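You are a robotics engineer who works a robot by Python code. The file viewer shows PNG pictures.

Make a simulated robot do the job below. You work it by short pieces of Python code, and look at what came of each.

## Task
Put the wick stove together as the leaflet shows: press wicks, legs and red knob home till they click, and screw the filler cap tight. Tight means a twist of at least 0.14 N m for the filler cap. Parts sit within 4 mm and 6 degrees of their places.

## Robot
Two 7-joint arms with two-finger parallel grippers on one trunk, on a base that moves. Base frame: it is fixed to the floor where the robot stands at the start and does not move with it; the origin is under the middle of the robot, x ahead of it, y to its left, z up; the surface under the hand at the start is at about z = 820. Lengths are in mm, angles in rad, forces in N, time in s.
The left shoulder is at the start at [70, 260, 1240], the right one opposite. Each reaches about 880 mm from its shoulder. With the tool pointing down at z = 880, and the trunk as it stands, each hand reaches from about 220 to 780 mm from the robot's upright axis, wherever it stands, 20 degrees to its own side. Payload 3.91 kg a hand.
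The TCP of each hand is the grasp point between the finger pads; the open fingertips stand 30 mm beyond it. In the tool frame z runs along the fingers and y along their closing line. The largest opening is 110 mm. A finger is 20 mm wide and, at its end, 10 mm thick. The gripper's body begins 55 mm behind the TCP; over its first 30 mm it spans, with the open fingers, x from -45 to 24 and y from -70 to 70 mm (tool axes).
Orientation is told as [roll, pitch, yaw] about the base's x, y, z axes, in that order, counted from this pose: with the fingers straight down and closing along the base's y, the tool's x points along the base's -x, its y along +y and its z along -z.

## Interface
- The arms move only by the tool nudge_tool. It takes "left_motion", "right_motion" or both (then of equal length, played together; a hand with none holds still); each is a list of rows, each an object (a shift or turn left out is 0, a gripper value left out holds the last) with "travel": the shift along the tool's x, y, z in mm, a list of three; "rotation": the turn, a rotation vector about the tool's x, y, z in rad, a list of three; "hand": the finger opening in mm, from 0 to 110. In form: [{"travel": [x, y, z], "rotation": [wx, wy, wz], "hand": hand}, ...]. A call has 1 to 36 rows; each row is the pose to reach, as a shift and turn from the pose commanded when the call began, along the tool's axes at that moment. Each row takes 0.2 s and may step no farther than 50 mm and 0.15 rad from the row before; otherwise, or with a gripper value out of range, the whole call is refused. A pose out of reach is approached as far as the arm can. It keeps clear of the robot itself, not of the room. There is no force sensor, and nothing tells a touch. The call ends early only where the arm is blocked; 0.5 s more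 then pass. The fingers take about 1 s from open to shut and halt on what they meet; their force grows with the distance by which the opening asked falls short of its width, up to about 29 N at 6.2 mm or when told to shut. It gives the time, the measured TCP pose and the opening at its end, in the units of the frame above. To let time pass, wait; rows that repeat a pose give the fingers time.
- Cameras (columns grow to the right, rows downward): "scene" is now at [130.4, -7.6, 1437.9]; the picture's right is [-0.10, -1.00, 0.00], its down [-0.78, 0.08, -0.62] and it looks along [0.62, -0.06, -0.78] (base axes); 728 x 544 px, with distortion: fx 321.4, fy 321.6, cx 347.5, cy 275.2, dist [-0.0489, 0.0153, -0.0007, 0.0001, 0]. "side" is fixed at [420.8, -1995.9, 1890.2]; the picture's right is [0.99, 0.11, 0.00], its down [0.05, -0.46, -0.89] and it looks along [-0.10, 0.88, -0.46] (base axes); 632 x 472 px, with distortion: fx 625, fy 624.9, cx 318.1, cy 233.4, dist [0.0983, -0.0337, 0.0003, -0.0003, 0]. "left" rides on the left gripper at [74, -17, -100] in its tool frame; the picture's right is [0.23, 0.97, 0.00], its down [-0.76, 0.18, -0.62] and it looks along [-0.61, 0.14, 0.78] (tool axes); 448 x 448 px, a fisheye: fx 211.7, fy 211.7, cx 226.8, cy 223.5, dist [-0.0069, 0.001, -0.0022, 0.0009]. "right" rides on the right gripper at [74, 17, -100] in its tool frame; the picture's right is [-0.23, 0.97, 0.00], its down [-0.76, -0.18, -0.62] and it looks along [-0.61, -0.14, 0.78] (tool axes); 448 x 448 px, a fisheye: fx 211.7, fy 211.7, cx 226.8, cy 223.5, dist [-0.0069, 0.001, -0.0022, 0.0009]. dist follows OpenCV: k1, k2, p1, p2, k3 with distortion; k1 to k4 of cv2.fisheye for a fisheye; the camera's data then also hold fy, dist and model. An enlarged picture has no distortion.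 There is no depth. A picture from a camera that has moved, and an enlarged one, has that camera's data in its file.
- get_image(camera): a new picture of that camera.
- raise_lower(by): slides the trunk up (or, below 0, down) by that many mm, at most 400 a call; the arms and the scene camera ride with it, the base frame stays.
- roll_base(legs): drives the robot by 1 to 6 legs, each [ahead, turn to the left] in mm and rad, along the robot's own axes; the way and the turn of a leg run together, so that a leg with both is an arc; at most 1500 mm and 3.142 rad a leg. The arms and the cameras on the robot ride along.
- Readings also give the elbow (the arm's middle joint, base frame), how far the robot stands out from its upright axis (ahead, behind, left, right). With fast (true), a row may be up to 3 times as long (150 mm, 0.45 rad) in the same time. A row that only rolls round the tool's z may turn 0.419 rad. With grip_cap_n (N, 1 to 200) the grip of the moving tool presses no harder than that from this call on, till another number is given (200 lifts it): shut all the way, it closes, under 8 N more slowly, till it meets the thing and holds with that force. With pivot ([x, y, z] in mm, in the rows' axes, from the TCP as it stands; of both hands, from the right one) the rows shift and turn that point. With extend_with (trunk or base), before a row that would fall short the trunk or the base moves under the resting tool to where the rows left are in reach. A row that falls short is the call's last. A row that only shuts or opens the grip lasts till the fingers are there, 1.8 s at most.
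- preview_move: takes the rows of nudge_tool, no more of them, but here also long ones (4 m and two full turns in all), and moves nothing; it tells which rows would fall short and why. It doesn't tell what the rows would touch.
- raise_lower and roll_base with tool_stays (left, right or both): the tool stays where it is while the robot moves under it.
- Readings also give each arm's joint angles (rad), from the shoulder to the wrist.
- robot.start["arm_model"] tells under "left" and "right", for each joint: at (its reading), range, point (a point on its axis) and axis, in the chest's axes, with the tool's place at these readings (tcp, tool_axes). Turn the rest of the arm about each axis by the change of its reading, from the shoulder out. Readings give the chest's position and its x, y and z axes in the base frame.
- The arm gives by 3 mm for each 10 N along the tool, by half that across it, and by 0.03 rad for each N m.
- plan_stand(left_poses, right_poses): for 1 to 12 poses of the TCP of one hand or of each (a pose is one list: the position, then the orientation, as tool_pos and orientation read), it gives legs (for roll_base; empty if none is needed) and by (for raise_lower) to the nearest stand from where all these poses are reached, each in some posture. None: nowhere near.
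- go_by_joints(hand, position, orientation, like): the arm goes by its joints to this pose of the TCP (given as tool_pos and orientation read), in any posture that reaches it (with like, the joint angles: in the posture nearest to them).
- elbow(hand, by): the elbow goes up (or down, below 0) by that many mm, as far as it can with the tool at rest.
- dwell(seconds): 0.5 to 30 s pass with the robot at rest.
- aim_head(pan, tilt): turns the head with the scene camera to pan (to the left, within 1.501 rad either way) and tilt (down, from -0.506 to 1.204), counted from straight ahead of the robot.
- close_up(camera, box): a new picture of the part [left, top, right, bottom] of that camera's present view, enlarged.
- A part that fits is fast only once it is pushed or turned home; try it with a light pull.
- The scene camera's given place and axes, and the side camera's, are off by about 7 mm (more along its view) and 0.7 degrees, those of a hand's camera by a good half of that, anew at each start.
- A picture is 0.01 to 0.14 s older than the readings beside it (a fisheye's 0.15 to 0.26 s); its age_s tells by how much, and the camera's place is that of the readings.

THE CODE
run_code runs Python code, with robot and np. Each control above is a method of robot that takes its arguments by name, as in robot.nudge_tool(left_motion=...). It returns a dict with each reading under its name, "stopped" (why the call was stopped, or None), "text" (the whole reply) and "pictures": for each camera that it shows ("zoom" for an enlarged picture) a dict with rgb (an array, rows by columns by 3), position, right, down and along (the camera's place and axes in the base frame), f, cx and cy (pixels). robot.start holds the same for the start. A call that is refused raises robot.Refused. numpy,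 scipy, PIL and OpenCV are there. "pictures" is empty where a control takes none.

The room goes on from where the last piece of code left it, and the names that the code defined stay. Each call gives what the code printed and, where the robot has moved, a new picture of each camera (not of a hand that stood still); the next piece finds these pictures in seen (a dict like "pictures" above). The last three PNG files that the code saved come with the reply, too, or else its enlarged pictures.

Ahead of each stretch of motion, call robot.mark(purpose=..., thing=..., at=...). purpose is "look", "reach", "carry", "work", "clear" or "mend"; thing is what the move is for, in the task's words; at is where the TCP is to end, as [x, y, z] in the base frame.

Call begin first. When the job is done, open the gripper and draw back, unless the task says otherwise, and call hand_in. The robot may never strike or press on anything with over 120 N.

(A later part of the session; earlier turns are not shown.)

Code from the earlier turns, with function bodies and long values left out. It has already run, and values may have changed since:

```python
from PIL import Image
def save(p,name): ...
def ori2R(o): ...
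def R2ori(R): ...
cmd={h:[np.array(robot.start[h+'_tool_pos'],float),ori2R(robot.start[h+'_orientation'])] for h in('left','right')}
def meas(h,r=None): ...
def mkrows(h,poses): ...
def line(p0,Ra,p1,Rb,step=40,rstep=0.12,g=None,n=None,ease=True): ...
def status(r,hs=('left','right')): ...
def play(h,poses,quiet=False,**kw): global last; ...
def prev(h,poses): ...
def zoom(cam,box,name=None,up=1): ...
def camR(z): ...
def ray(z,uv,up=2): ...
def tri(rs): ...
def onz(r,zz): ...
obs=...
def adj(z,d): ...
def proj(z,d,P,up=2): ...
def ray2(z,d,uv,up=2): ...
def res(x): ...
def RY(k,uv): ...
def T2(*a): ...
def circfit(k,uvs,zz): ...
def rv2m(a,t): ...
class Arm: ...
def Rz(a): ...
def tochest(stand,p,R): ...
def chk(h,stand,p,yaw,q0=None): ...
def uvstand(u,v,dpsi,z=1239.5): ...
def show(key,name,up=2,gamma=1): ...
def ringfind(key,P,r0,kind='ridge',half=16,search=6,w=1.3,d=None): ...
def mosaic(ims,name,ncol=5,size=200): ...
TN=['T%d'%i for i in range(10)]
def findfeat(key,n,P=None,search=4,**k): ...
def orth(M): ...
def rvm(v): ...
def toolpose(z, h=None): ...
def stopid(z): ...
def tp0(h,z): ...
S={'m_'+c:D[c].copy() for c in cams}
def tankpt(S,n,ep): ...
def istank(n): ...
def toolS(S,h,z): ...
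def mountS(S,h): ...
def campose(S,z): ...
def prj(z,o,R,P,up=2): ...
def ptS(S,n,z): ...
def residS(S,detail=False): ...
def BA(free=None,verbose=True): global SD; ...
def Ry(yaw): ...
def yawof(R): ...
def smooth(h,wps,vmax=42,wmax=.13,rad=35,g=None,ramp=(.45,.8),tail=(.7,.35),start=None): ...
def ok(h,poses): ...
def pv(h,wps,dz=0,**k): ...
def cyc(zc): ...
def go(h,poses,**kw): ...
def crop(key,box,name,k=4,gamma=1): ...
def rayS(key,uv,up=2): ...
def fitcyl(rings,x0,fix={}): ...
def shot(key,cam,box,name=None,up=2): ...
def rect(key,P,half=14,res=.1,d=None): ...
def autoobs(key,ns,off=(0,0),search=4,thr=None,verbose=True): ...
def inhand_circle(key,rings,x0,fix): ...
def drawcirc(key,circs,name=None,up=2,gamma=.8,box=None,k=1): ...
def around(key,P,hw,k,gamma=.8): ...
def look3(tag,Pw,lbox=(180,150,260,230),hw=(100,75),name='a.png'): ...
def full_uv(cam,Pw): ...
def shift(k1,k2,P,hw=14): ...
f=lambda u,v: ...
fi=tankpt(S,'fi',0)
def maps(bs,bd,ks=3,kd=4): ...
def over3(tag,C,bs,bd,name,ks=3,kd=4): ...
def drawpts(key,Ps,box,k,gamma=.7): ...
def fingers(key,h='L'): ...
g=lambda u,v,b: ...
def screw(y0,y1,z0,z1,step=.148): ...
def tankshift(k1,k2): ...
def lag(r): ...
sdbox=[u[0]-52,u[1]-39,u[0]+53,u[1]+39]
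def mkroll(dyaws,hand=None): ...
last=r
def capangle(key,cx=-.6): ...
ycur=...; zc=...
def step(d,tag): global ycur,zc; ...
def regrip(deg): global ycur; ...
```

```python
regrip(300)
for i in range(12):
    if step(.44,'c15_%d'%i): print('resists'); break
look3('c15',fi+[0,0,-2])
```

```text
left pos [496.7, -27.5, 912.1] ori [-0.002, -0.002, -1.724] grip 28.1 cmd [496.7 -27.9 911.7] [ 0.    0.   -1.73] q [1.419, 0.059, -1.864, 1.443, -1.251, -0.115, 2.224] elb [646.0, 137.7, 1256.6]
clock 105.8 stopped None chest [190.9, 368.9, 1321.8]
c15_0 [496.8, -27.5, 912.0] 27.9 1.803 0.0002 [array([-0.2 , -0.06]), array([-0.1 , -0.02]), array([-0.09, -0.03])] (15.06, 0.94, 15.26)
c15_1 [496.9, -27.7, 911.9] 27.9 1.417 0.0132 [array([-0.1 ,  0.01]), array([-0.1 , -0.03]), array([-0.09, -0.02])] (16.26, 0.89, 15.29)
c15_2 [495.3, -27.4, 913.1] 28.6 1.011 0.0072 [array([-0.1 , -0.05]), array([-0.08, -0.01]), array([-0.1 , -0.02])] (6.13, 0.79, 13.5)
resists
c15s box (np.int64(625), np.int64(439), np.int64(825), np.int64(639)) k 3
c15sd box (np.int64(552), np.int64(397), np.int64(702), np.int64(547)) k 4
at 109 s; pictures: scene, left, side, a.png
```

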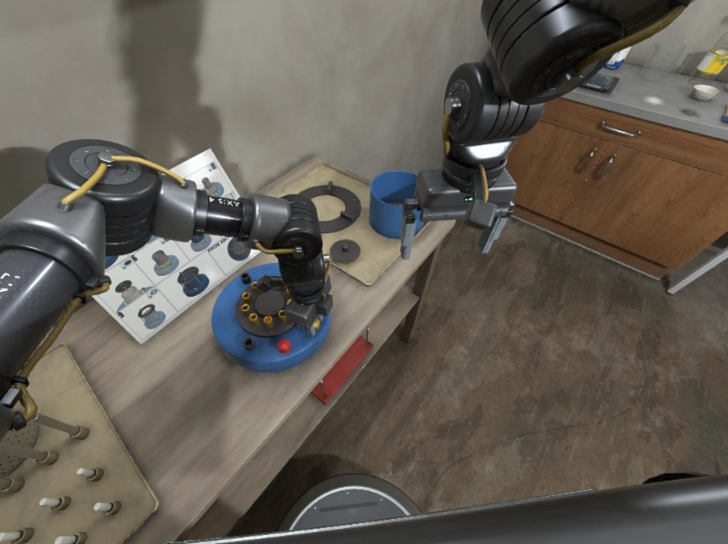

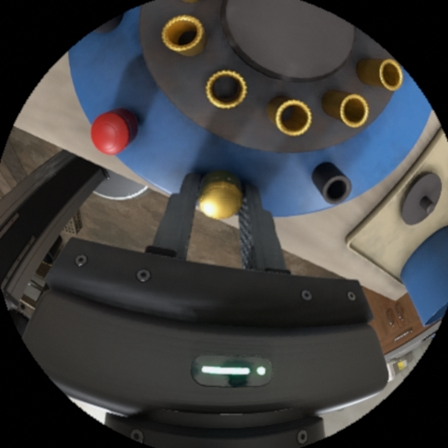

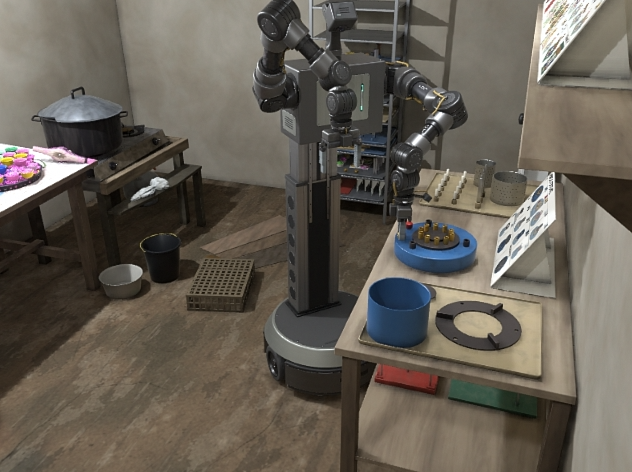

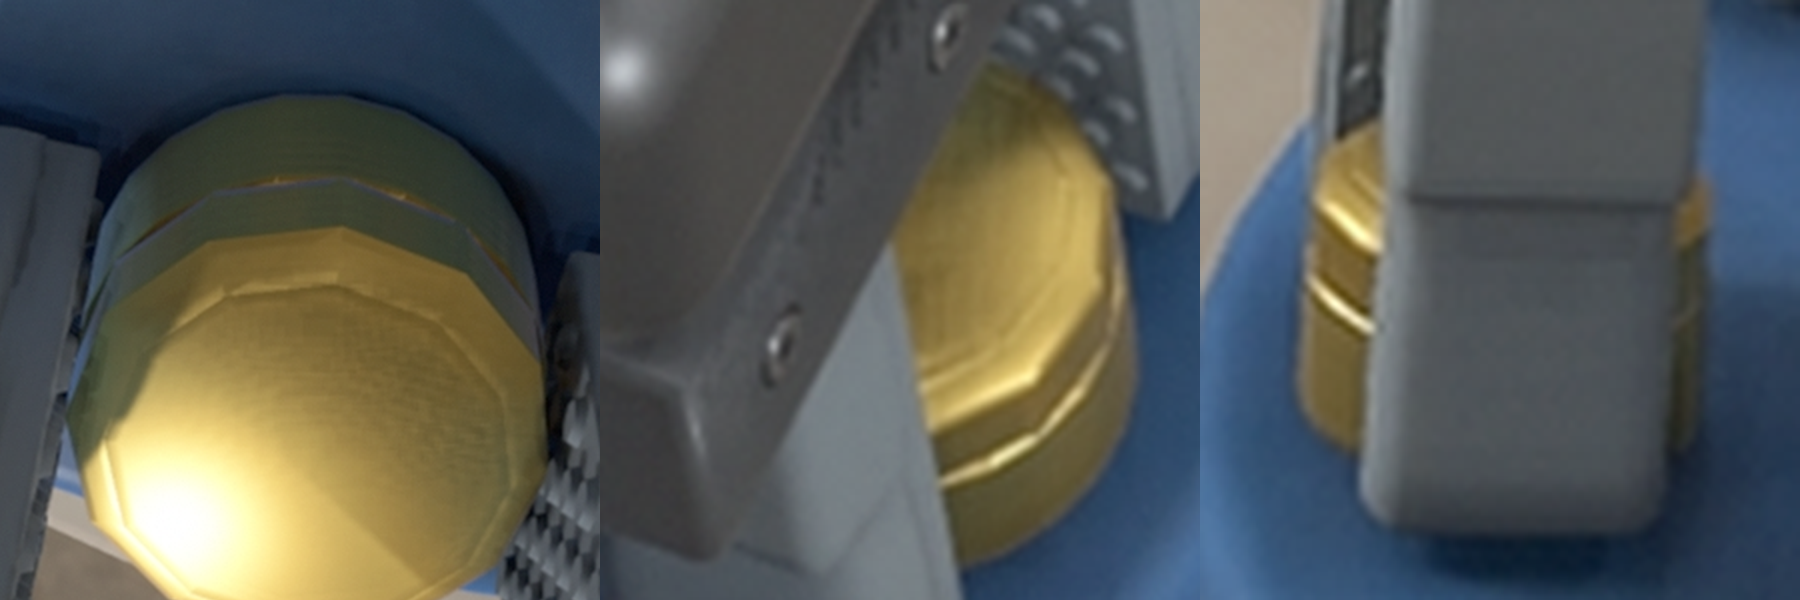

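```python
shot('s1rt','scene',[255,155,420,290],'a.png')
sh=fitcyl([('zt','r','sd_rt',[(90,255),(511,275),(280,153),(320,379),(150,180),(430,185),(170,347),(450,350)]),('zt','r','sc_rt',[(738,480),(1391,660),(950,345),(1190,802),(800,377),(1200,420),(870,680),(1330,772)]),
 ('zb','r','sd_rt',[(82,505),(110,570),(400,618),(460,582)]),('zb','r','sc_rt',[(579,720),(620,820),(740,935),(860,997)])],dict(x=490,y=-500,zt=950,zb=824,r=84)); print('shield',sh)
rg=fitcyl([('z','ro','sd_rt',[(538,430),(1109,510),(790,308),(880,633),(640,581),(1030,385),(1060,590)]),('z','ro','sc_rt',[(137,290),(520,541),(763,370),(300,486),(660,520)]),
 ('z','ri','sd_rt',[(660,445),(981,480),(800,373),(830,555),(720,530)]),('z','ri','sc_rt',[(620,350),(560,423),(300,360)])],dict(x=680,y=-390,z=828,ro=125,ri=67)); print('ring',rg)
def T3(*a):
    p,e=tri([rayS(k,uv) for k,uv in a]); return p,np.round(e,1)
for n,a,b in [('h1',(717,328),(226,394)),('h2',(671,561),(713,422))]:
    p,e=T3(('sd_rt',a),('sc_rt',b)); print(n,p,e,np.degrees(np.arctan2(p[1]-rg['y'],p[0]-rg['x'])),np.hypot(p[1]-rg['y'],p[0]-rg['x']))
p=onz(rayS('sd_rt',(1074,504)),rg['z']); print('h3',p,np.degrees(np.arctan2(p[1]-rg['y'],p[0]-rg['x'])))
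for n,a,b in [('ribA outer',(553,383),(508,501)),('ribA inner',(659,401),(493,410)),('ribC inner',(899,523),(595,226)),('ribC outer',(947,589),(685,196))]:
    p,e=T3(('sd_rt',a),('sc_rt',b)); print(n,p,e,np.degrees(np.arctan2(p[1]-rg['y'],p[0]-rg['x'])),np.hypot(p[1]-rg['y'],p[0]-rg['x']))
print('lid',fitcyl([('z','r','sc_rt',[(82,625),(340,660),(185,541),(240,740),(130,712),(300,585)]),('z','r','sd_rt',[(548,258),(500,210),(520,293)])],dict(x=560,y=-290,z=832,r=43)))
print('outer',fitcyl([('zt','r','sd_cap',[(281,432),(694,470),(460,377),(520,524),(350,389),(620,403),(360,496),(640,510)]),('zt','r','sc_tray',[(654,210),(760,288),(900,268),(1030,200),(1070,120),(940,58),(800,85)]),('zb','r','sd_cap',[(248,705),(330,772),(480,799),(600,788)]),('zb','r','sc_tray',[(930,515),(1050,492),(1150,425),(1186,360)])],dict(x=931,y=470,zt=925,zb=824,r=67)))
print('inner',fitcyl([('zt','r','sd_cap',[(83,270),(318,287),(195,236),(230,319),(130,306),(270,247)]),('zb','r','sd_cap',[(52,520),(75,553),(210,577),(250,574)]),('zt','r','c1in',[(335,750),(375,580),(480,390),(660,165),(400,865),(600,862),(800,762)]),('zb','r','c1in',[(118,610),(140,510),(200,420)])],dict(x=856,y=625,zt=925,zb=824,r=42)))
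for n in('A0','A1','A2','A3','B0','B1','B2','B3','L0','L1','L2'): print(n,S['p_'+n])
```

```text
shield {'x': 482.35, 'y': -499.8, 'zt': 948.85, 'zb': 826.65, 'r': 85.93, 'rms': 1.16}
ring {'x': 712.54, 'y': -446.86, 'z': 829.23, 'ro': 120.55, 'ri': 67.9, 'rms': 1.11}
h1 [ 678.15 -346.48  830.19] [0.1 0.1] 108.91191544230438 106.11195343918064
h2 [ 642.79 -526.1   829.7 ] [0. 0.] -131.35696028982682 105.5657941469097
h3 [ 816.72 -465.93  829.23] -10.371155429843647
ribA outer [ 599.72 -421.66  845.64] [0.8 0.8] 167.41104896797967 115.59891363951807
ribA inner [ 643.69 -433.26  846.81] [0. 0.] 168.82302451053712 70.18250436839199
ribC inner [ 735.69 -513.17  847.24] [0.3 0.3] -70.7527157255017 70.23818816313559
ribC outer [ 749.01 -557.02  847.11] [0.1 0.1] -71.68017203547824 116.03675075334667
lid {'x': 560.25, 'y': -300.5, 'z': 834.8, 'r': 44.42, 'rms': 0.58}
outer {'x': 934.49, 'y': 474.2, 'zt': 925.06, 'zb': 825.39, 'r': 67.09, 'rms': 0.62}
inner {'x': 859.64, 'y': 632.33, 'zt': 924.56, 'zb': 825.3, 'r': 41.47, 'rms': 0.5}
A0 [644.47 431.55 876.99]
A1 [659.84 489.95 876.97]
A2 [674.88 548.01 876.91]
A3 [690.12 605.99 876.93]
B0 [716.67 412.72 876.92]
B1 [731.9  470.78 876.95]
B2 [747.42 528.67 876.91]
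B3 [762.42 586.64 876.94]
L0 [806.81 378.41 967.55]
L1 [821.93 436.84 967.58]
L2 [837.1  494.81 967.54]
at 109 s; pictures: a.png
```

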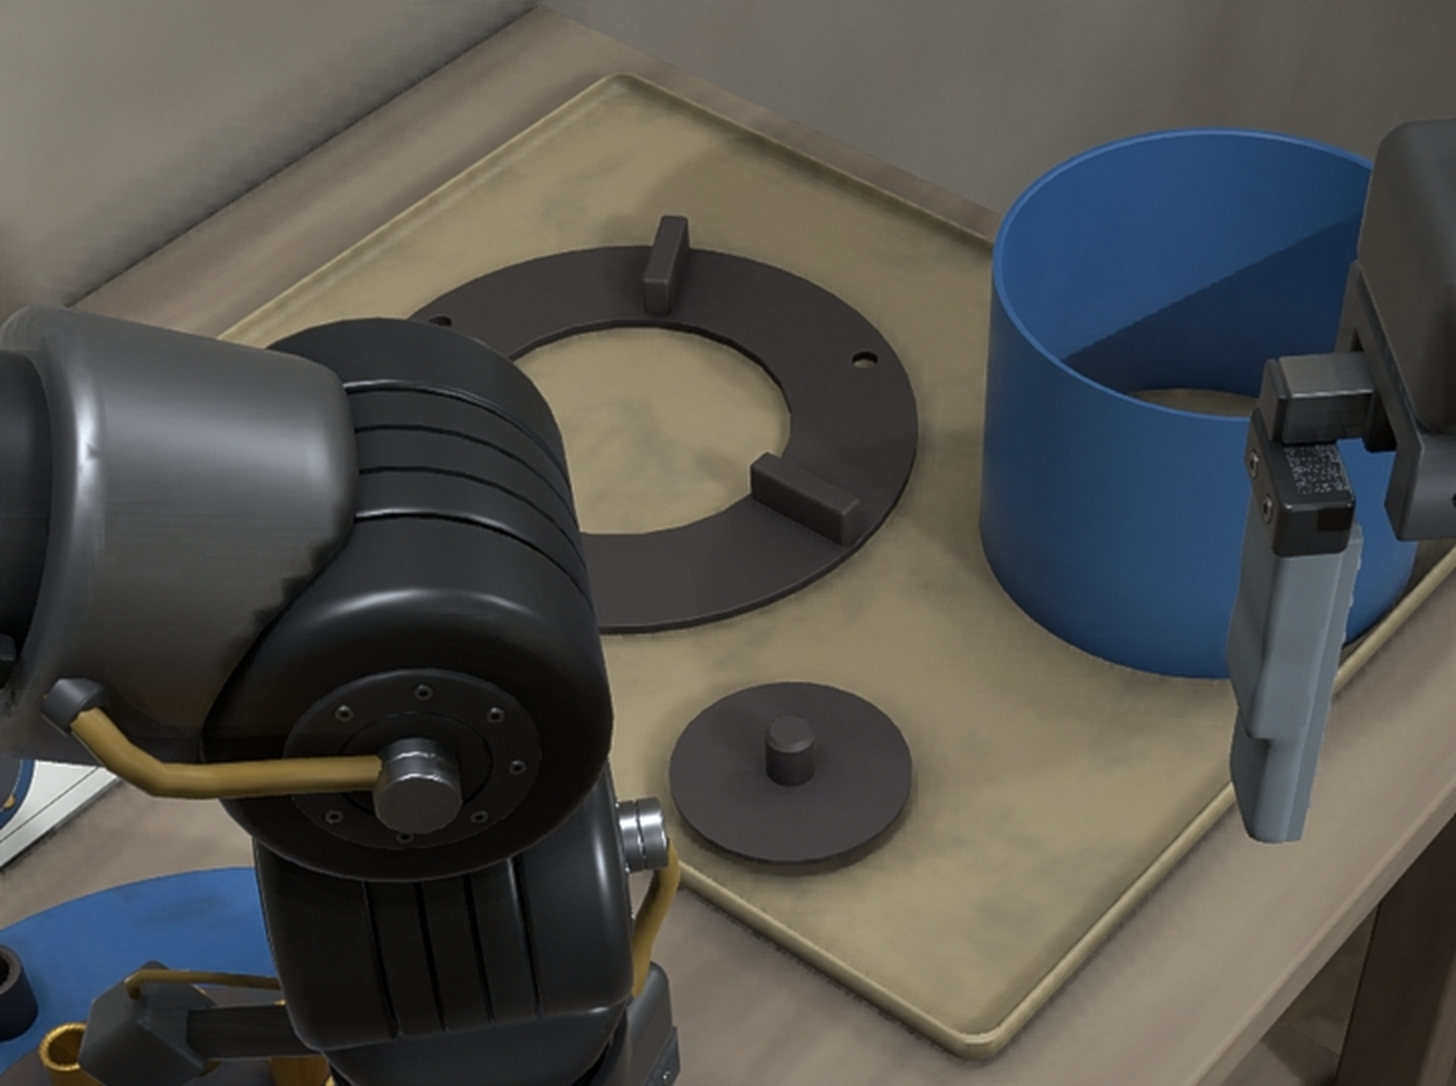

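```python
p0,Rc=cmd['left']; 
robot.mark(purpose='clear',thing='filler cap',at=[p0[0],p0[1],1010])
play('left',[(p0,Rc,42)],quiet=True,grip_cap_n=200)
y0=yawof(Rc); print(y0)
y0=y0-2*np.pi if y0>0 else y0
P=smooth('left',[([p0[0],p0[1],950],y0+.15),([p0[0],p0[1],1010],-2.0)],rad=20,wmax=.145,g=None)
P=[(p,R,(42 if i<3 else 30)) for i,(p,R,g) in enumerate(P)]
r=go('left',P)
look3('c16',fi+[0,0,-2])
cur=lambda:(last['robot x, y, heading'][0],last['robot x, y, heading'][1],last['robot x, y, heading'][2],last['chest position'][2])
def pvs(h,stand,wps):
    c=cur(); out=[]
    for p,y in wps:
        pc,Rc=tochest(stand,p,Ry(y)); out.append((Rz(c[2])@pc+[c[0],c[1],c[3]],Rz(c[2])@Rc,None))
    t=robot.preview_move(**{h+'_motion':mkrows(h,out)})['text']; return t[:170]
```

```text
-3.0512404052561415
left pos [494.5, -27.5, 1011.6] ori [0.003, 0.0, -1.992] grip 30.5 cmd [ 496.7  -27.9 1010. ] [ 0.  0. -2.] q [1.714, 0.056, -1.951, 1.632, -1.192, 0.119, 2.14] elb [646.0, 133.6, 1361.6]
clock 112.2 stopped None chest [191.1, 368.4, 1318.6]
c16s box (np.int64(625), np.int64(439), np.int64(825), np.int64(639)) k 3
c16sd box (np.int64(552), np.int64(397), np.int64(702), np.int64(547)) k 4
at 112 s; pictures: scene, left, side, a.png
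```

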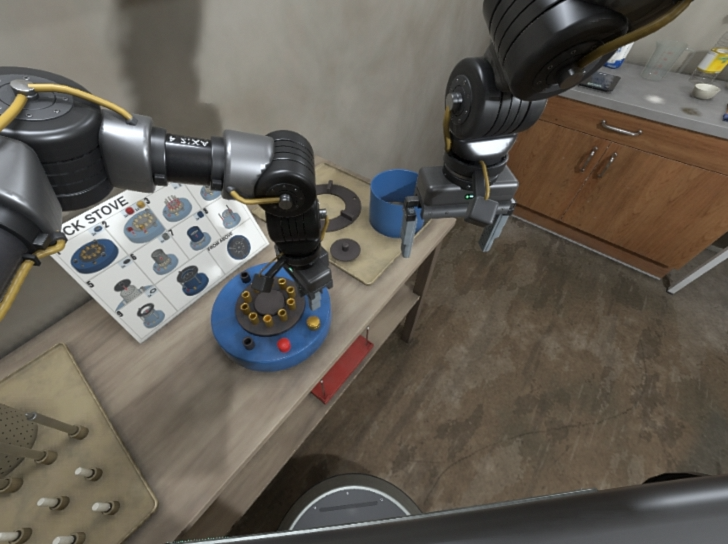

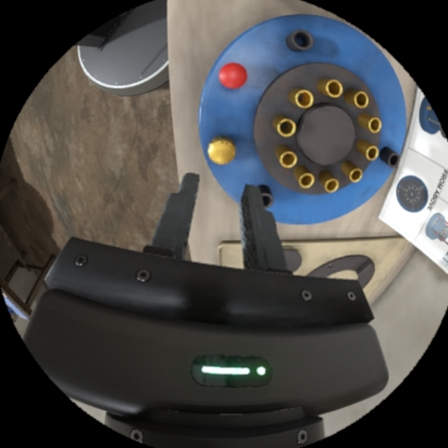

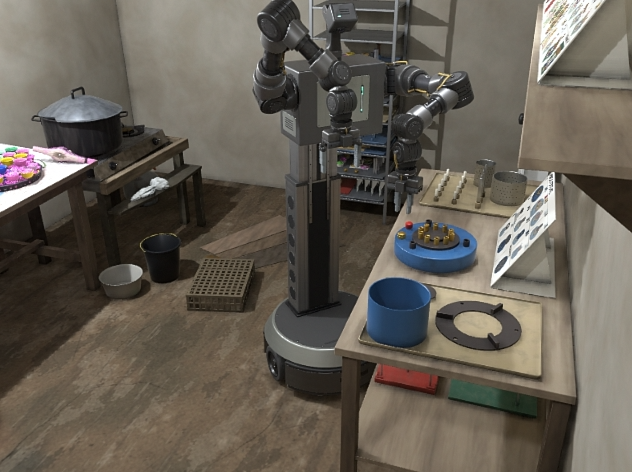

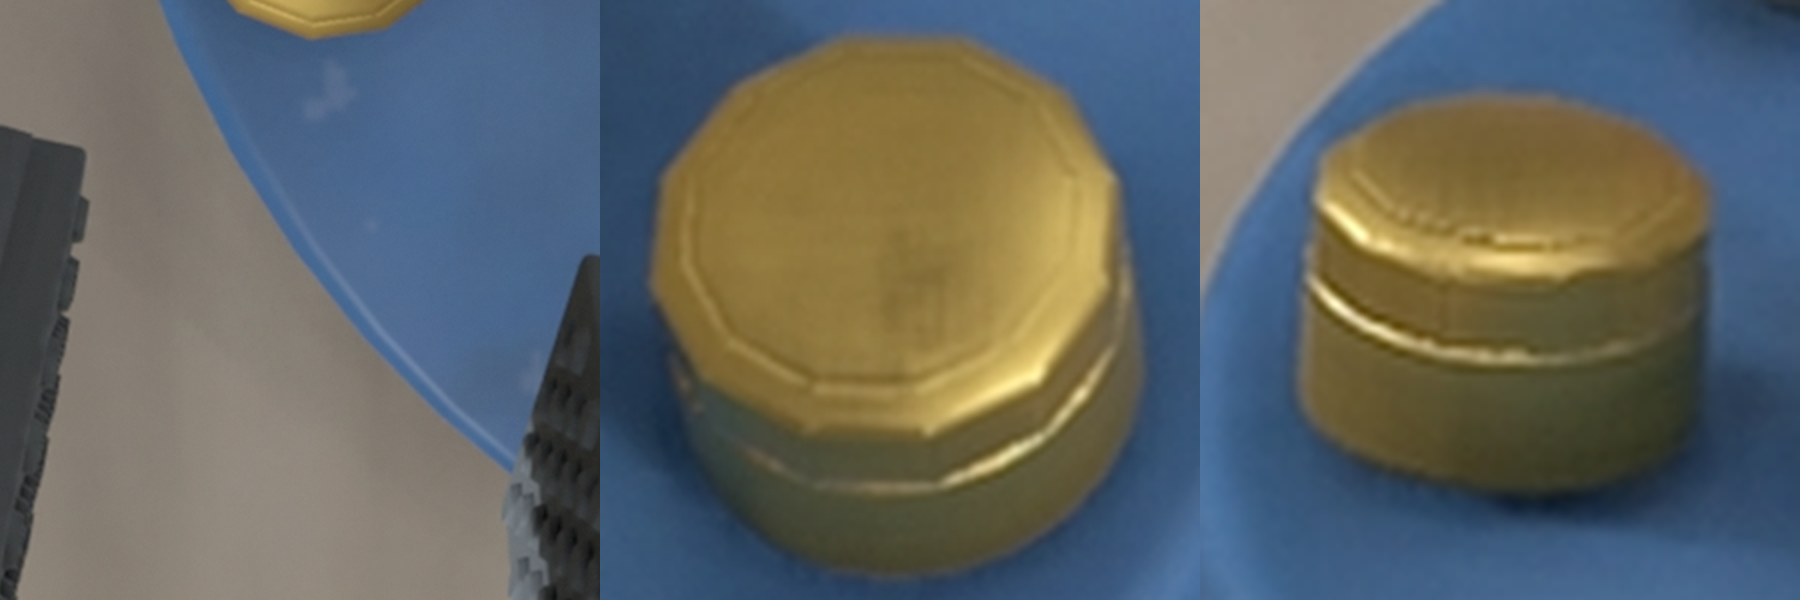

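```python
shot('c16t','left',[268,70,392,200]); ims=autoobs('c16t',TN)
shot('c16u','left',[275,20,335,80]); ims+=autoobs('c16u',['Sl'])
shot('c16st','scene',[205,262,340,375]); ims+=autoobs('c16st',['T6','T7','T8','T5','Sl'])
BA()
def azs(st,h,p):
    s=Rz(st[2])@np.array([70,260 if h=='left' else -260,0])+[st[0],st[1],0]; return np.arctan2(p[1]-s[1],p[0]-s[0])
yk=-1.2
wl=[((612,20,1000),yk),((644,431,960),yk),((644,431,885),yk),((644,431,950),yk),((665,-45,1000),yk),((665,-45,950),yk),((665,-45,1000),yk),((705,664,960),yk),((705,664,885),yk),((705,664,950),yk),((640,300,990),yk),((561,-42,1000),yk),((561,-42,950),yk),((561,-42,1000),yk),((777,645,960),yk),((777,645,885),yk),((777,645,950),yk),((612,-80,1000),yk),((612,-80,950),yk),((612,-80,1000),yk)]
sl=[((612,20,1000),yk),((860,632,1000),-.6),((860,632,925),-.6),((860,632,1000),-.6),((700,500,1060),-.8),((612,-27,1070),yk),((612,-27,990),yk),((612,-27,1070),yk),((870,460,1030),-1.4),((870,460,935),-1.4),((870,460,1100),-1.4),((560,15,1140),-2.2),((560,15,1000),-2.2),((560,15,1100),-2.2),((837,495,1060),-1),((837,495,960),-1),((837,495,1030),-1),((713,-62,1060),-1),((713,-62,1015),-1)]
for u,v,ps in[(100,200,-12),(105,230,-15),(105,170,-8)]:
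    for zt in (1320,1360):
        st=uvstand(u,v,ps,zt); print((u,v,ps,zt),'\n  wicks:',pvs('left',st,wl),'\n  sleeves:',pvs('left',st,sl))
```

```text
T0 [0.26 1.25] 1.54  | T1 [0.65 0.92] 1.57  | T2 [0.62 0.44] 1.55  | T3 [0.11 0.17] 1.56  | T4 [-0.52  0.05] 1.58  | T5 [-0.91  0.11] 1.58  | T6 [-1.33  0.5 ] 1.6  | T7 [-1.24  0.74] 1.53  | T8 [-0.97  1.25] 1.59  | T9 [-0.31  1.34] 1.59  | 
Sl [-1.96  1.4 ] 0.56  | 
T6 [-0.16  0.26] 1.58  | T7 [-0.07  0.11] 1.46  | T8 [-0.01  0.08] 1.59  | T5 [-0.22  0.17] 1.56  | Sl [0.29 0.35] 0.72  | 
sc_tank 0.67 ; sd_tank 0.7 ; r_tank 1.11 ; sc_tray 0.51 ; sd_tray 0.53 ; l_tray 0.69 ; lf1 0.56 ; lf2 0.85 ; sf 0.96 ; s1_tank 0.51 ; s1_l 1.31 ; s1_r 0.49 ; k1c 1.98 ; k2 1.47 ; k3 0.54 ; k3t 0.6 ; k3s 0.94 ; k4t 1.07 ; k4s 0.27 ; c1s 0.45 ; c3t 0.58 ; c3s 0.75 ; c3sd 1.03 ; k4sd 0.33 ; c3 2.46 ; c16t 1.1 ; c16u 3.72 ; c16st 0.59 ; 
cost 87.20442951437728 498
m_scene [-0.45 -1.73  4.03] [ 0.07 -0.32  0.66] sd [0.94 1.06 1.08] [0.08 0.08 0.07]
m_side [ 0.19 -1.12  6.8 ] [0.5 0.2 0.1] sd [2.85 2.47 4.45] [0.06 0.08 0.1 ]
m_left [3.34 0.4  2.65] [-0.21  0.32  0.33] sd [0.23 0.37 0.44] [0.08 0.08 0.05]
m_right [1.13 3.02 1.67] [-0.3   0.15 -0.16] sd [1.09 1.44 1.35] [0.19 0.16 0.14]
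fing [ 9.75 30.04  0.86] sd [0.05 0.49 0.07]
tankdim [ 54.07 105.93 116.85 116.81 913.84 901.52 892.27 896.45  -0.63  -3.42   2.16] sd [0.1  0.18 0.26 0.29 0.64 0.66 0.7  0.71 0.   0.   0.  ]
tank0 [612.77 -26.25   0.29] sd [0.38 0.35 0.  ]
Traceback (most recent call last):
  File "code56", line 13, in <module>
    st=uvstand(u,v,ps,zt); print((u,v,ps,zt),'\n  wicks:',pvs('left',st,wl),'\n  sleeves:',pvs('left',st,sl))
                                                          ~~~^^^^^^^^^^^^^^
  File "code55", line 16, in pvs
    t=robot.preview_move(**{h+'_motion':mkrows(h,out)})['text']; return t[:170]
      ~~~~~~~~~~~~~~~~~~^^^^^^^^^^^^^^^^^^^^^^^^^^^^^^^
Refused: row 18 goes too far
at 112 s; pictures: scene, side, 355_zoom.png, 356_zoom.png, 357_zoom.png
```

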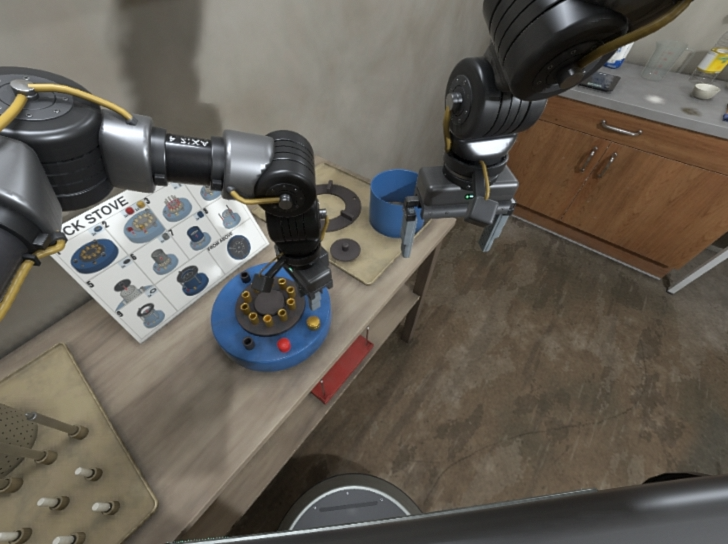

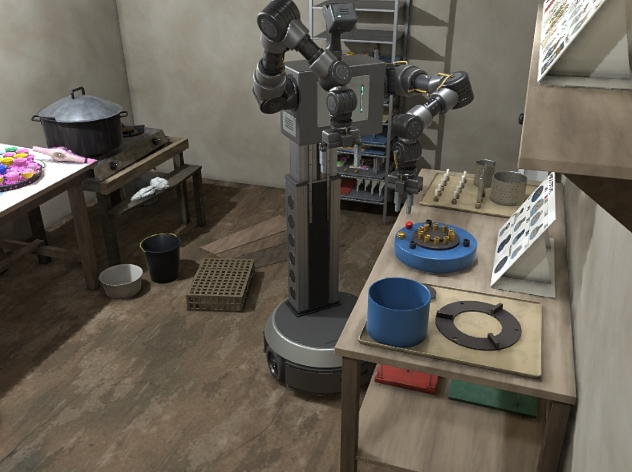

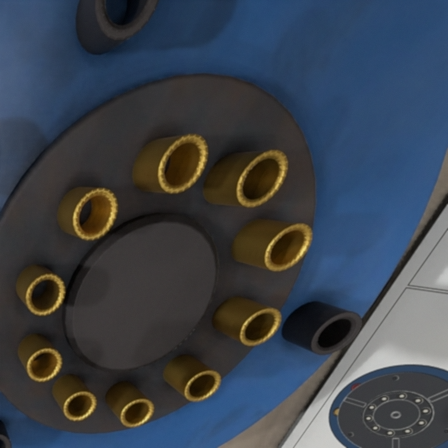

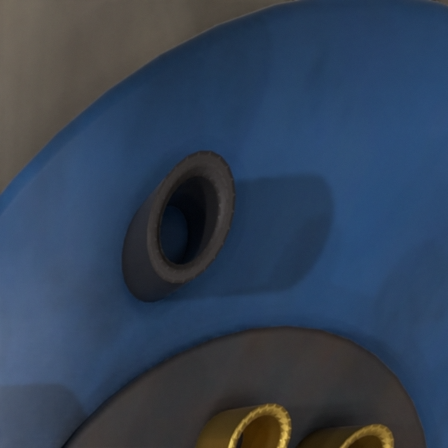

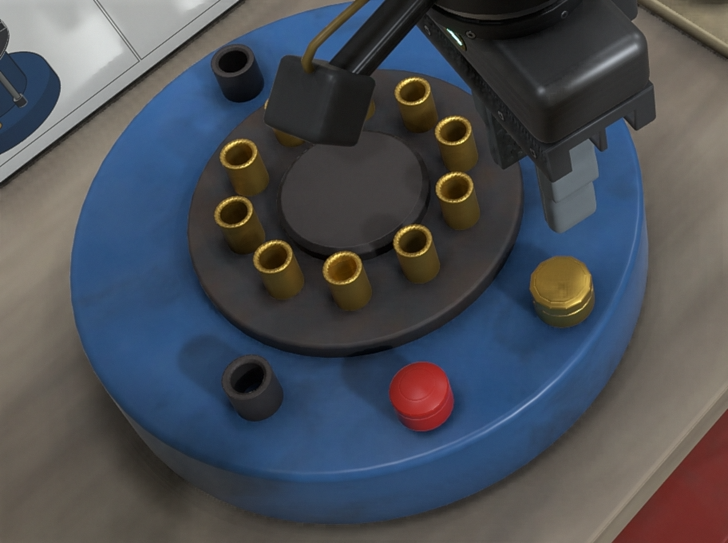

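```python
def tiny(): Image.new('RGB',(8,8)).save('t.png')
obs.pop('c16u')
def pvs(h,stand,wps):
    c=cur(); out=[]
    for p,y in wps:
        pc,Rc=tochest(stand,p,Ry(y)); out.append((Rz(c[2])@pc+[c[0],c[1],c[3]],Rz(c[2])@Rc,None))
    t=robot.preview_move(**{h+'_motion':mkrows(h,out)})['text']; return 'ok' if 'every row' in t else t[26:150]
lists=dict(w1=wl[:14],w2=wl[:1]+wl[14:],inner=sl[:8],outer=sl[:1]+sl[8:14],leg=sl[:1]+sl[14:])
for u,v,ps in[(100,200,-12),(105,230,-15),(105,170,-8)]:
    for zt in (1320,1360):
        st=uvstand(u,v,ps,zt); print((u,v,ps,zt))
        for k,l in lists.items(): print('   ',k,pvs('left',st,l))
tiny()
```

```text
(100, 200, -12, 1320)
    w1 ok
    w2 ok
    inner ok
    outer ok
    leg ok
(100, 200, -12, 1360)
    w1 ok
    w2 ok
    inner ok
    outer ok
    leg ok
(105, 230, -15, 1320)
    w1 ok
    w2 ok
    inner ok
    outer ok
    leg ok
(105, 230, -15, 1360)
    w1 ok
    w2 ok
    inner ok
    outer ok
    leg ok
(105, 170, -8, 1320)
    w1 ok
    w2 ok
    inner ok
    outer ok
    leg ok
(105, 170, -8, 1360)
    w1 ok
    w2 ok
    inner ok
    outer ok
    leg ok
at 112 s; pictures: scene, side, t.png
```

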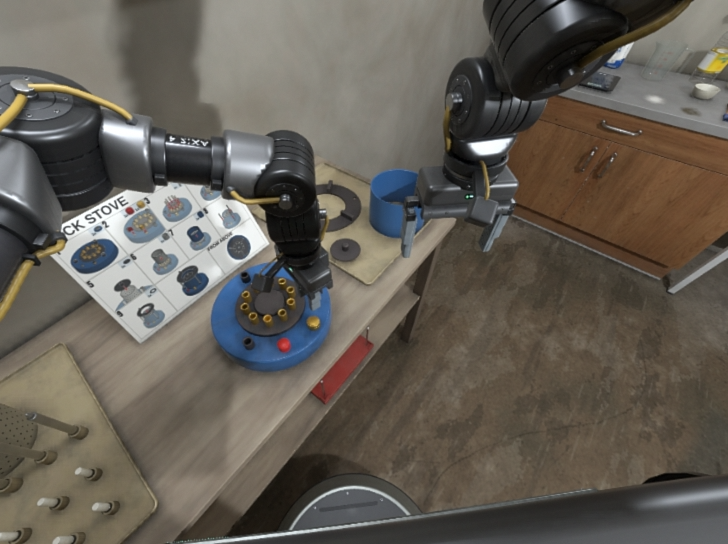

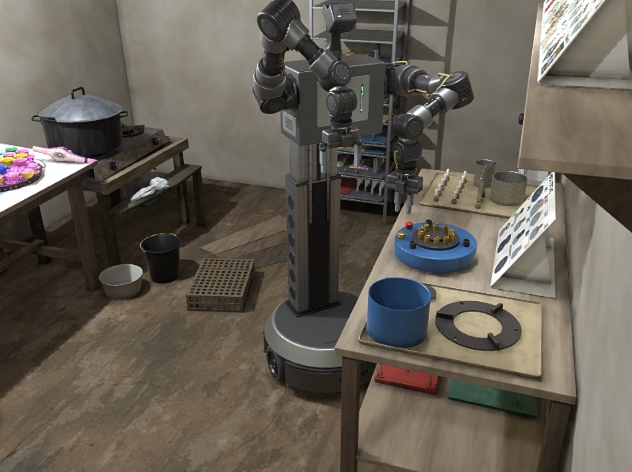

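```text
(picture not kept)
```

```python
park=[((450,-330,1060),-1.4)]
R_lid=park+[((560,-300,930),-1.4),((560,-300,868),-1.4),((560,-300,960),-1.4),((612,-27,1070),-1.4),((612,-27,1020),-1.4),((612,-27,1080),-1.4),((450,-330,1060),-1.4)]
R_sh=park+[((405,-470,1020),-1.9),((405,-470,960),-1.9),((405,-470,1100),-1.9),((480,-200,1170),-1.7),((528,-27,1170),-1.57),((528,-27,1015),-1.57),((528,-27,1100),-1.57),((450,-330,1060),-1.6)]
R_rg=park+[((621,-427,930),-1.77),((621,-427,862),-1.77),((621,-427,1050),-1.77),((525,5,1100),-1.92),((525,5,1045),-1.92),((525,5,1110),-1.92)]
for u,v,ps in[(100,200,-12),(105,170,-8),(105,140,-5)]:
    for zt in (1320,1360):
        st=uvstand(u,v,ps,zt); print((u,v,ps,zt))
        for k,l in dict(lid=R_lid,sh=R_sh,rg=R_rg).items(): print('   ',k,pvs('right',st,l))
        if v==140:
            for k,l in lists.items(): print('   ',k,pvs('left',st,l))
tiny()
```

```text
(100, 200, -12, 1320)
    lid t: row 5, 6, 7, 8 (row 5: the arm would meet the other arm; short by 106.0 mm and 0.0 rad; another posture of the arm reache
    sh t: row 6, 7, 8, 9 (row 6: the arm would meet the other arm; short by 72.0 mm and 0.052 rad; another posture of the arm reach
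    rg t: row 3, 5, 6, 7 (row 3: joint 3 at its end (1 is at the shoulder); short by 12.0 mm and 0.0 rad; the last pose is in reach
(100, 200, -12, 1360)
    lid t: row 5, 6, 7, 8 (row 5: the arm would meet the other arm; short by 73.0 mm and 0.0 rad; another posture of the arm reaches
    sh t: row 6, 7, 8 (row 6: the arm would meet the other arm; short by 17.0 mm and 0.017 rad; another posture of the arm reaches 
    rg t: row 3, 5, 6, 7 (row 3: joint 3 at its end (1 is at the shoulder); short by 55.0 mm and 0.0 rad; the last pose is in reach
(105, 170, -8, 1320)
    lid t: row 5, 6, 7, 8 (row 5: the arm would meet the other arm; short by 103.0 mm and 0.0 rad; another posture of the arm reache
    sh t: row 6, 7, 8 (row 6: the arm would meet the other arm; short by 14.0 mm and 0.017 rad; another posture of the arm reaches 
    rg t: row 5, 6, 7 (row 5: the arm would meet the other arm; short by 122.0 mm and 0.035 rad; the last pose is in reach with the
(105, 170, -8, 1360)
    lid t: row 5, 6, 7, 8 (row 5: the arm would meet the other arm; short by 70.0 mm and 0.0 rad; another posture of the arm reaches
    sh t: row 6, 7, 8 (row 6: the arm would meet the other arm; short by 6.0 mm and 0.0 rad; another posture of the arm reaches the
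    rg t: row 5, 6, 7 (row 5: the arm would meet the other arm; short by 120.0 mm and 0.035 rad; the last pose is in reach with the
(105, 140, -5, 1320)
    lid t: row 5, 6, 7, 8 (row 5: the arm would meet the other arm; short by 106.0 mm and 0.0 rad; another posture of the arm reache
    sh t: row 6, 7, 8 (row 6: the arm would meet the other arm; short by 19.0 mm and 0.017 rad; another posture of the arm reaches 
    rg t: row 5, 6, 7 (row 5: the arm would meet the other arm; short by 127.0 mm and 0.052 rad; the last pose is in reach with the
    w1 ok
    w2 ok
    inner : row 2, 3, 4 (row 2: joint 3 at its end (1 is at the shoulder); short by 13.0 mm and 0.017 rad; another posture of the arm 
    outer ok
    leg ok
(105, 140, -5, 1360)
    lid t: row 5, 6, 7, 8 (row 5: the arm would meet the other arm; short by 73.0 mm and 0.0 rad; another posture of the arm reaches
    sh t: row 6, 7, 8 (row 6: the arm would meet the other arm; short by 10.0 mm and 0.0 rad; another posture of the arm reaches th
    rg t: row 5, 6, 7 (row 5: the arm would meet the other arm; short by 125.0 mm and 0.052 rad; the last pose is in reach with the
    w1 ok
    w2 ok
    inner : row 2, 3, 4 (row 2: joint 3 at its end (1 is at the shoulder); short by 15.0 mm and 0.017 rad; another posture of the arm 
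    outer ok
    leg ok
at 112 s; pictures: scene, side, t.png
```

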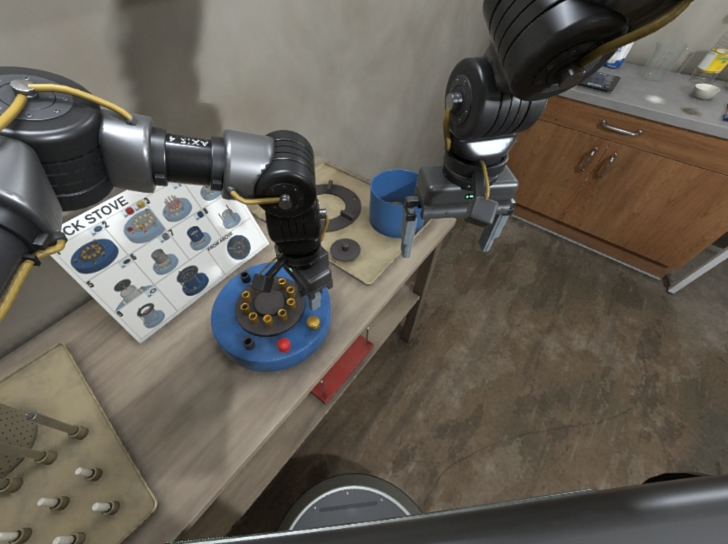

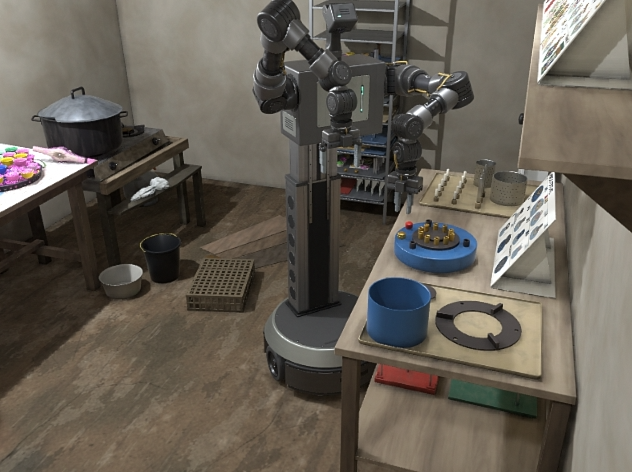

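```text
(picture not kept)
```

```python
st=uvstand(105,170,-8); c=cur(); dx,dy=st[0]-c[0],st[1]-c[1]; a=np.arctan2(dy,dx)
robot.mark(purpose='reach',thing='wick',at=[644,431,885])
r=robot.roll_base(legs=[[0,float(a-c[2])],[float(np.hypot(dx,dy)),0],[0,float(st[2]-a)]]); last=r
for h in cmd:
    p,R=meas(h); cmd[h]=[p,R]
status(r); print(r['robot x, y, heading'])
shot('s2_tank','scene',[280,240,420,350]); 
shot('s2l','left',[150,90,300,230])
tiny()
```

```text
left pos [616.9, 12.6, 1010.2] ori [0.002, -0.001, -1.342] grip 30.5 cmd [ 616.9   12.6 1010.2] [ 0.   -0.   -1.34] q [1.712, 0.058, -1.95, 1.632, -1.194, 0.117, 2.136] elb [641.0, 232.1, 1358.7]
right pos [496.9, -178.2, 1186.7] ori [-0.003, -0.001, -0.345] grip 110.0 cmd [ 496.9 -178.2 1186.7] [-0.   -0.   -0.34] q [2.52, 0.213, -2.552, 2.133, -0.555, 0.483, -3.005] elb [316.7, -264.9, 1605.8]
clock 120.0 stopped None chest [136.8, 142.3, 1316.8]
[138.2, 143.1, -0.334]
at 120 s; pictures: scene, right, left, side, t.png
```

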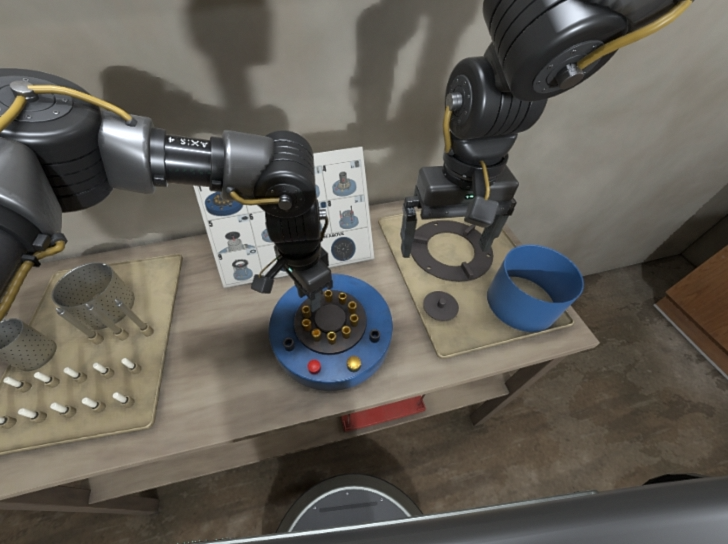

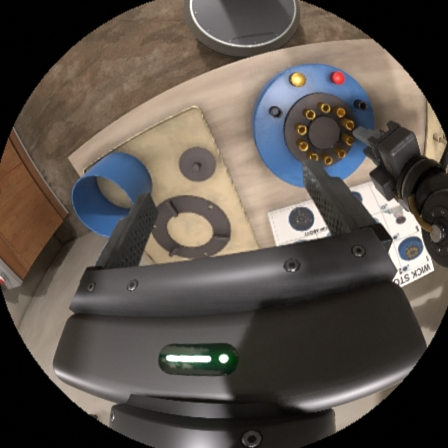

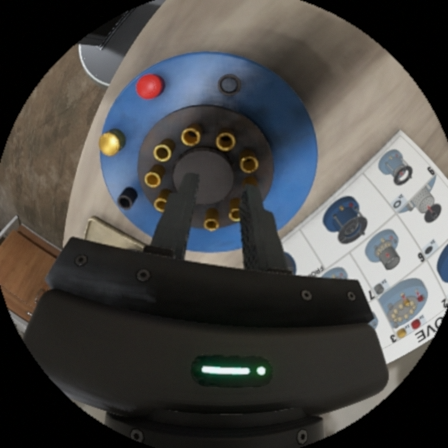

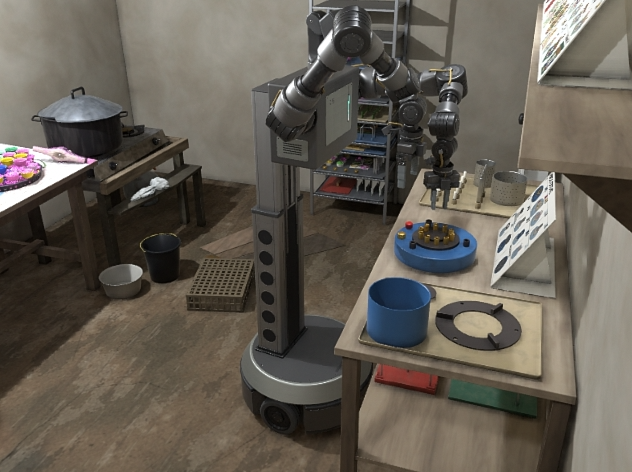

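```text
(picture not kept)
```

```python
cmd['left'][1]=Ry(-1.346); cmd['right'][1]=Ry(-.342)
shot('s2l','left',[138,110,272,240]); shot('s2_tank','scene',[262,275,402,385]); shot('s2r','right',[262,85,372,180])
ims=autoobs('s2l',['T0','T1','T2','T6','T7','T8','T9'])+autoobs('s2l',['T5'])+autoobs('s2_tank',['T2','T3','T4','T5','T6','T7','Sr','Sl'])+autoobs('s2r',TN[1:8])
mosaic(ims,'a.png',12,110)
shot('s2w','scene',[0,335,150,445],'b.png')
shot('rf1','right',[112,185,187,260]); shot('rf2','right',[285,148,360,223])
A=crop('rf1',(0,0,896,896),None,1,.6); B=crop('rf2',(0,0,896,896),None,1,.6); Image.fromarray(np.hstack([np.array(A),np.array(B)])).save('c.png')
```

```text
T0 [-2.89  1.13] 0.1 X | T1 [0.17 0.59] 1.01 X | T2 [0.08 1.01] 1.59  | T6 [0.95 0.83] 1.6  | T7 [1.01 0.47] 1.51  | T8 [0.8  0.23] 1.6  | T9 [0.56 0.17] 1.56  | 
T5 [0.89 1.16] 1.53  | 
T2 [-0.1   0.23] 1.6  | T3 [-0.37  0.23] 1.6  | T4 [-0.1   0.68] 1.6  | T5 [0.17 0.47] 1.6  | T6 [-0.04 -0.04] 1.6  | T7 [-0.07  0.14] 1.17  | Sr [-0.49  0.68] 0.64  | Sl [0.02 0.47] 0.7  | 
T1 [0.38 2.03] 1.59  | T2 [-0.07  2.3 ] 1.1  | T3 [0.11 1.76] 1.6  | T4 [0.35 1.58] 1.6  | T5 [0.47 1.76] 1.6  | T6 [0.2  1.52] 1.6  | T7 [0.2 1.7] 1.23  |
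at 120 s; pictures: a.png, b.png, c.png
```

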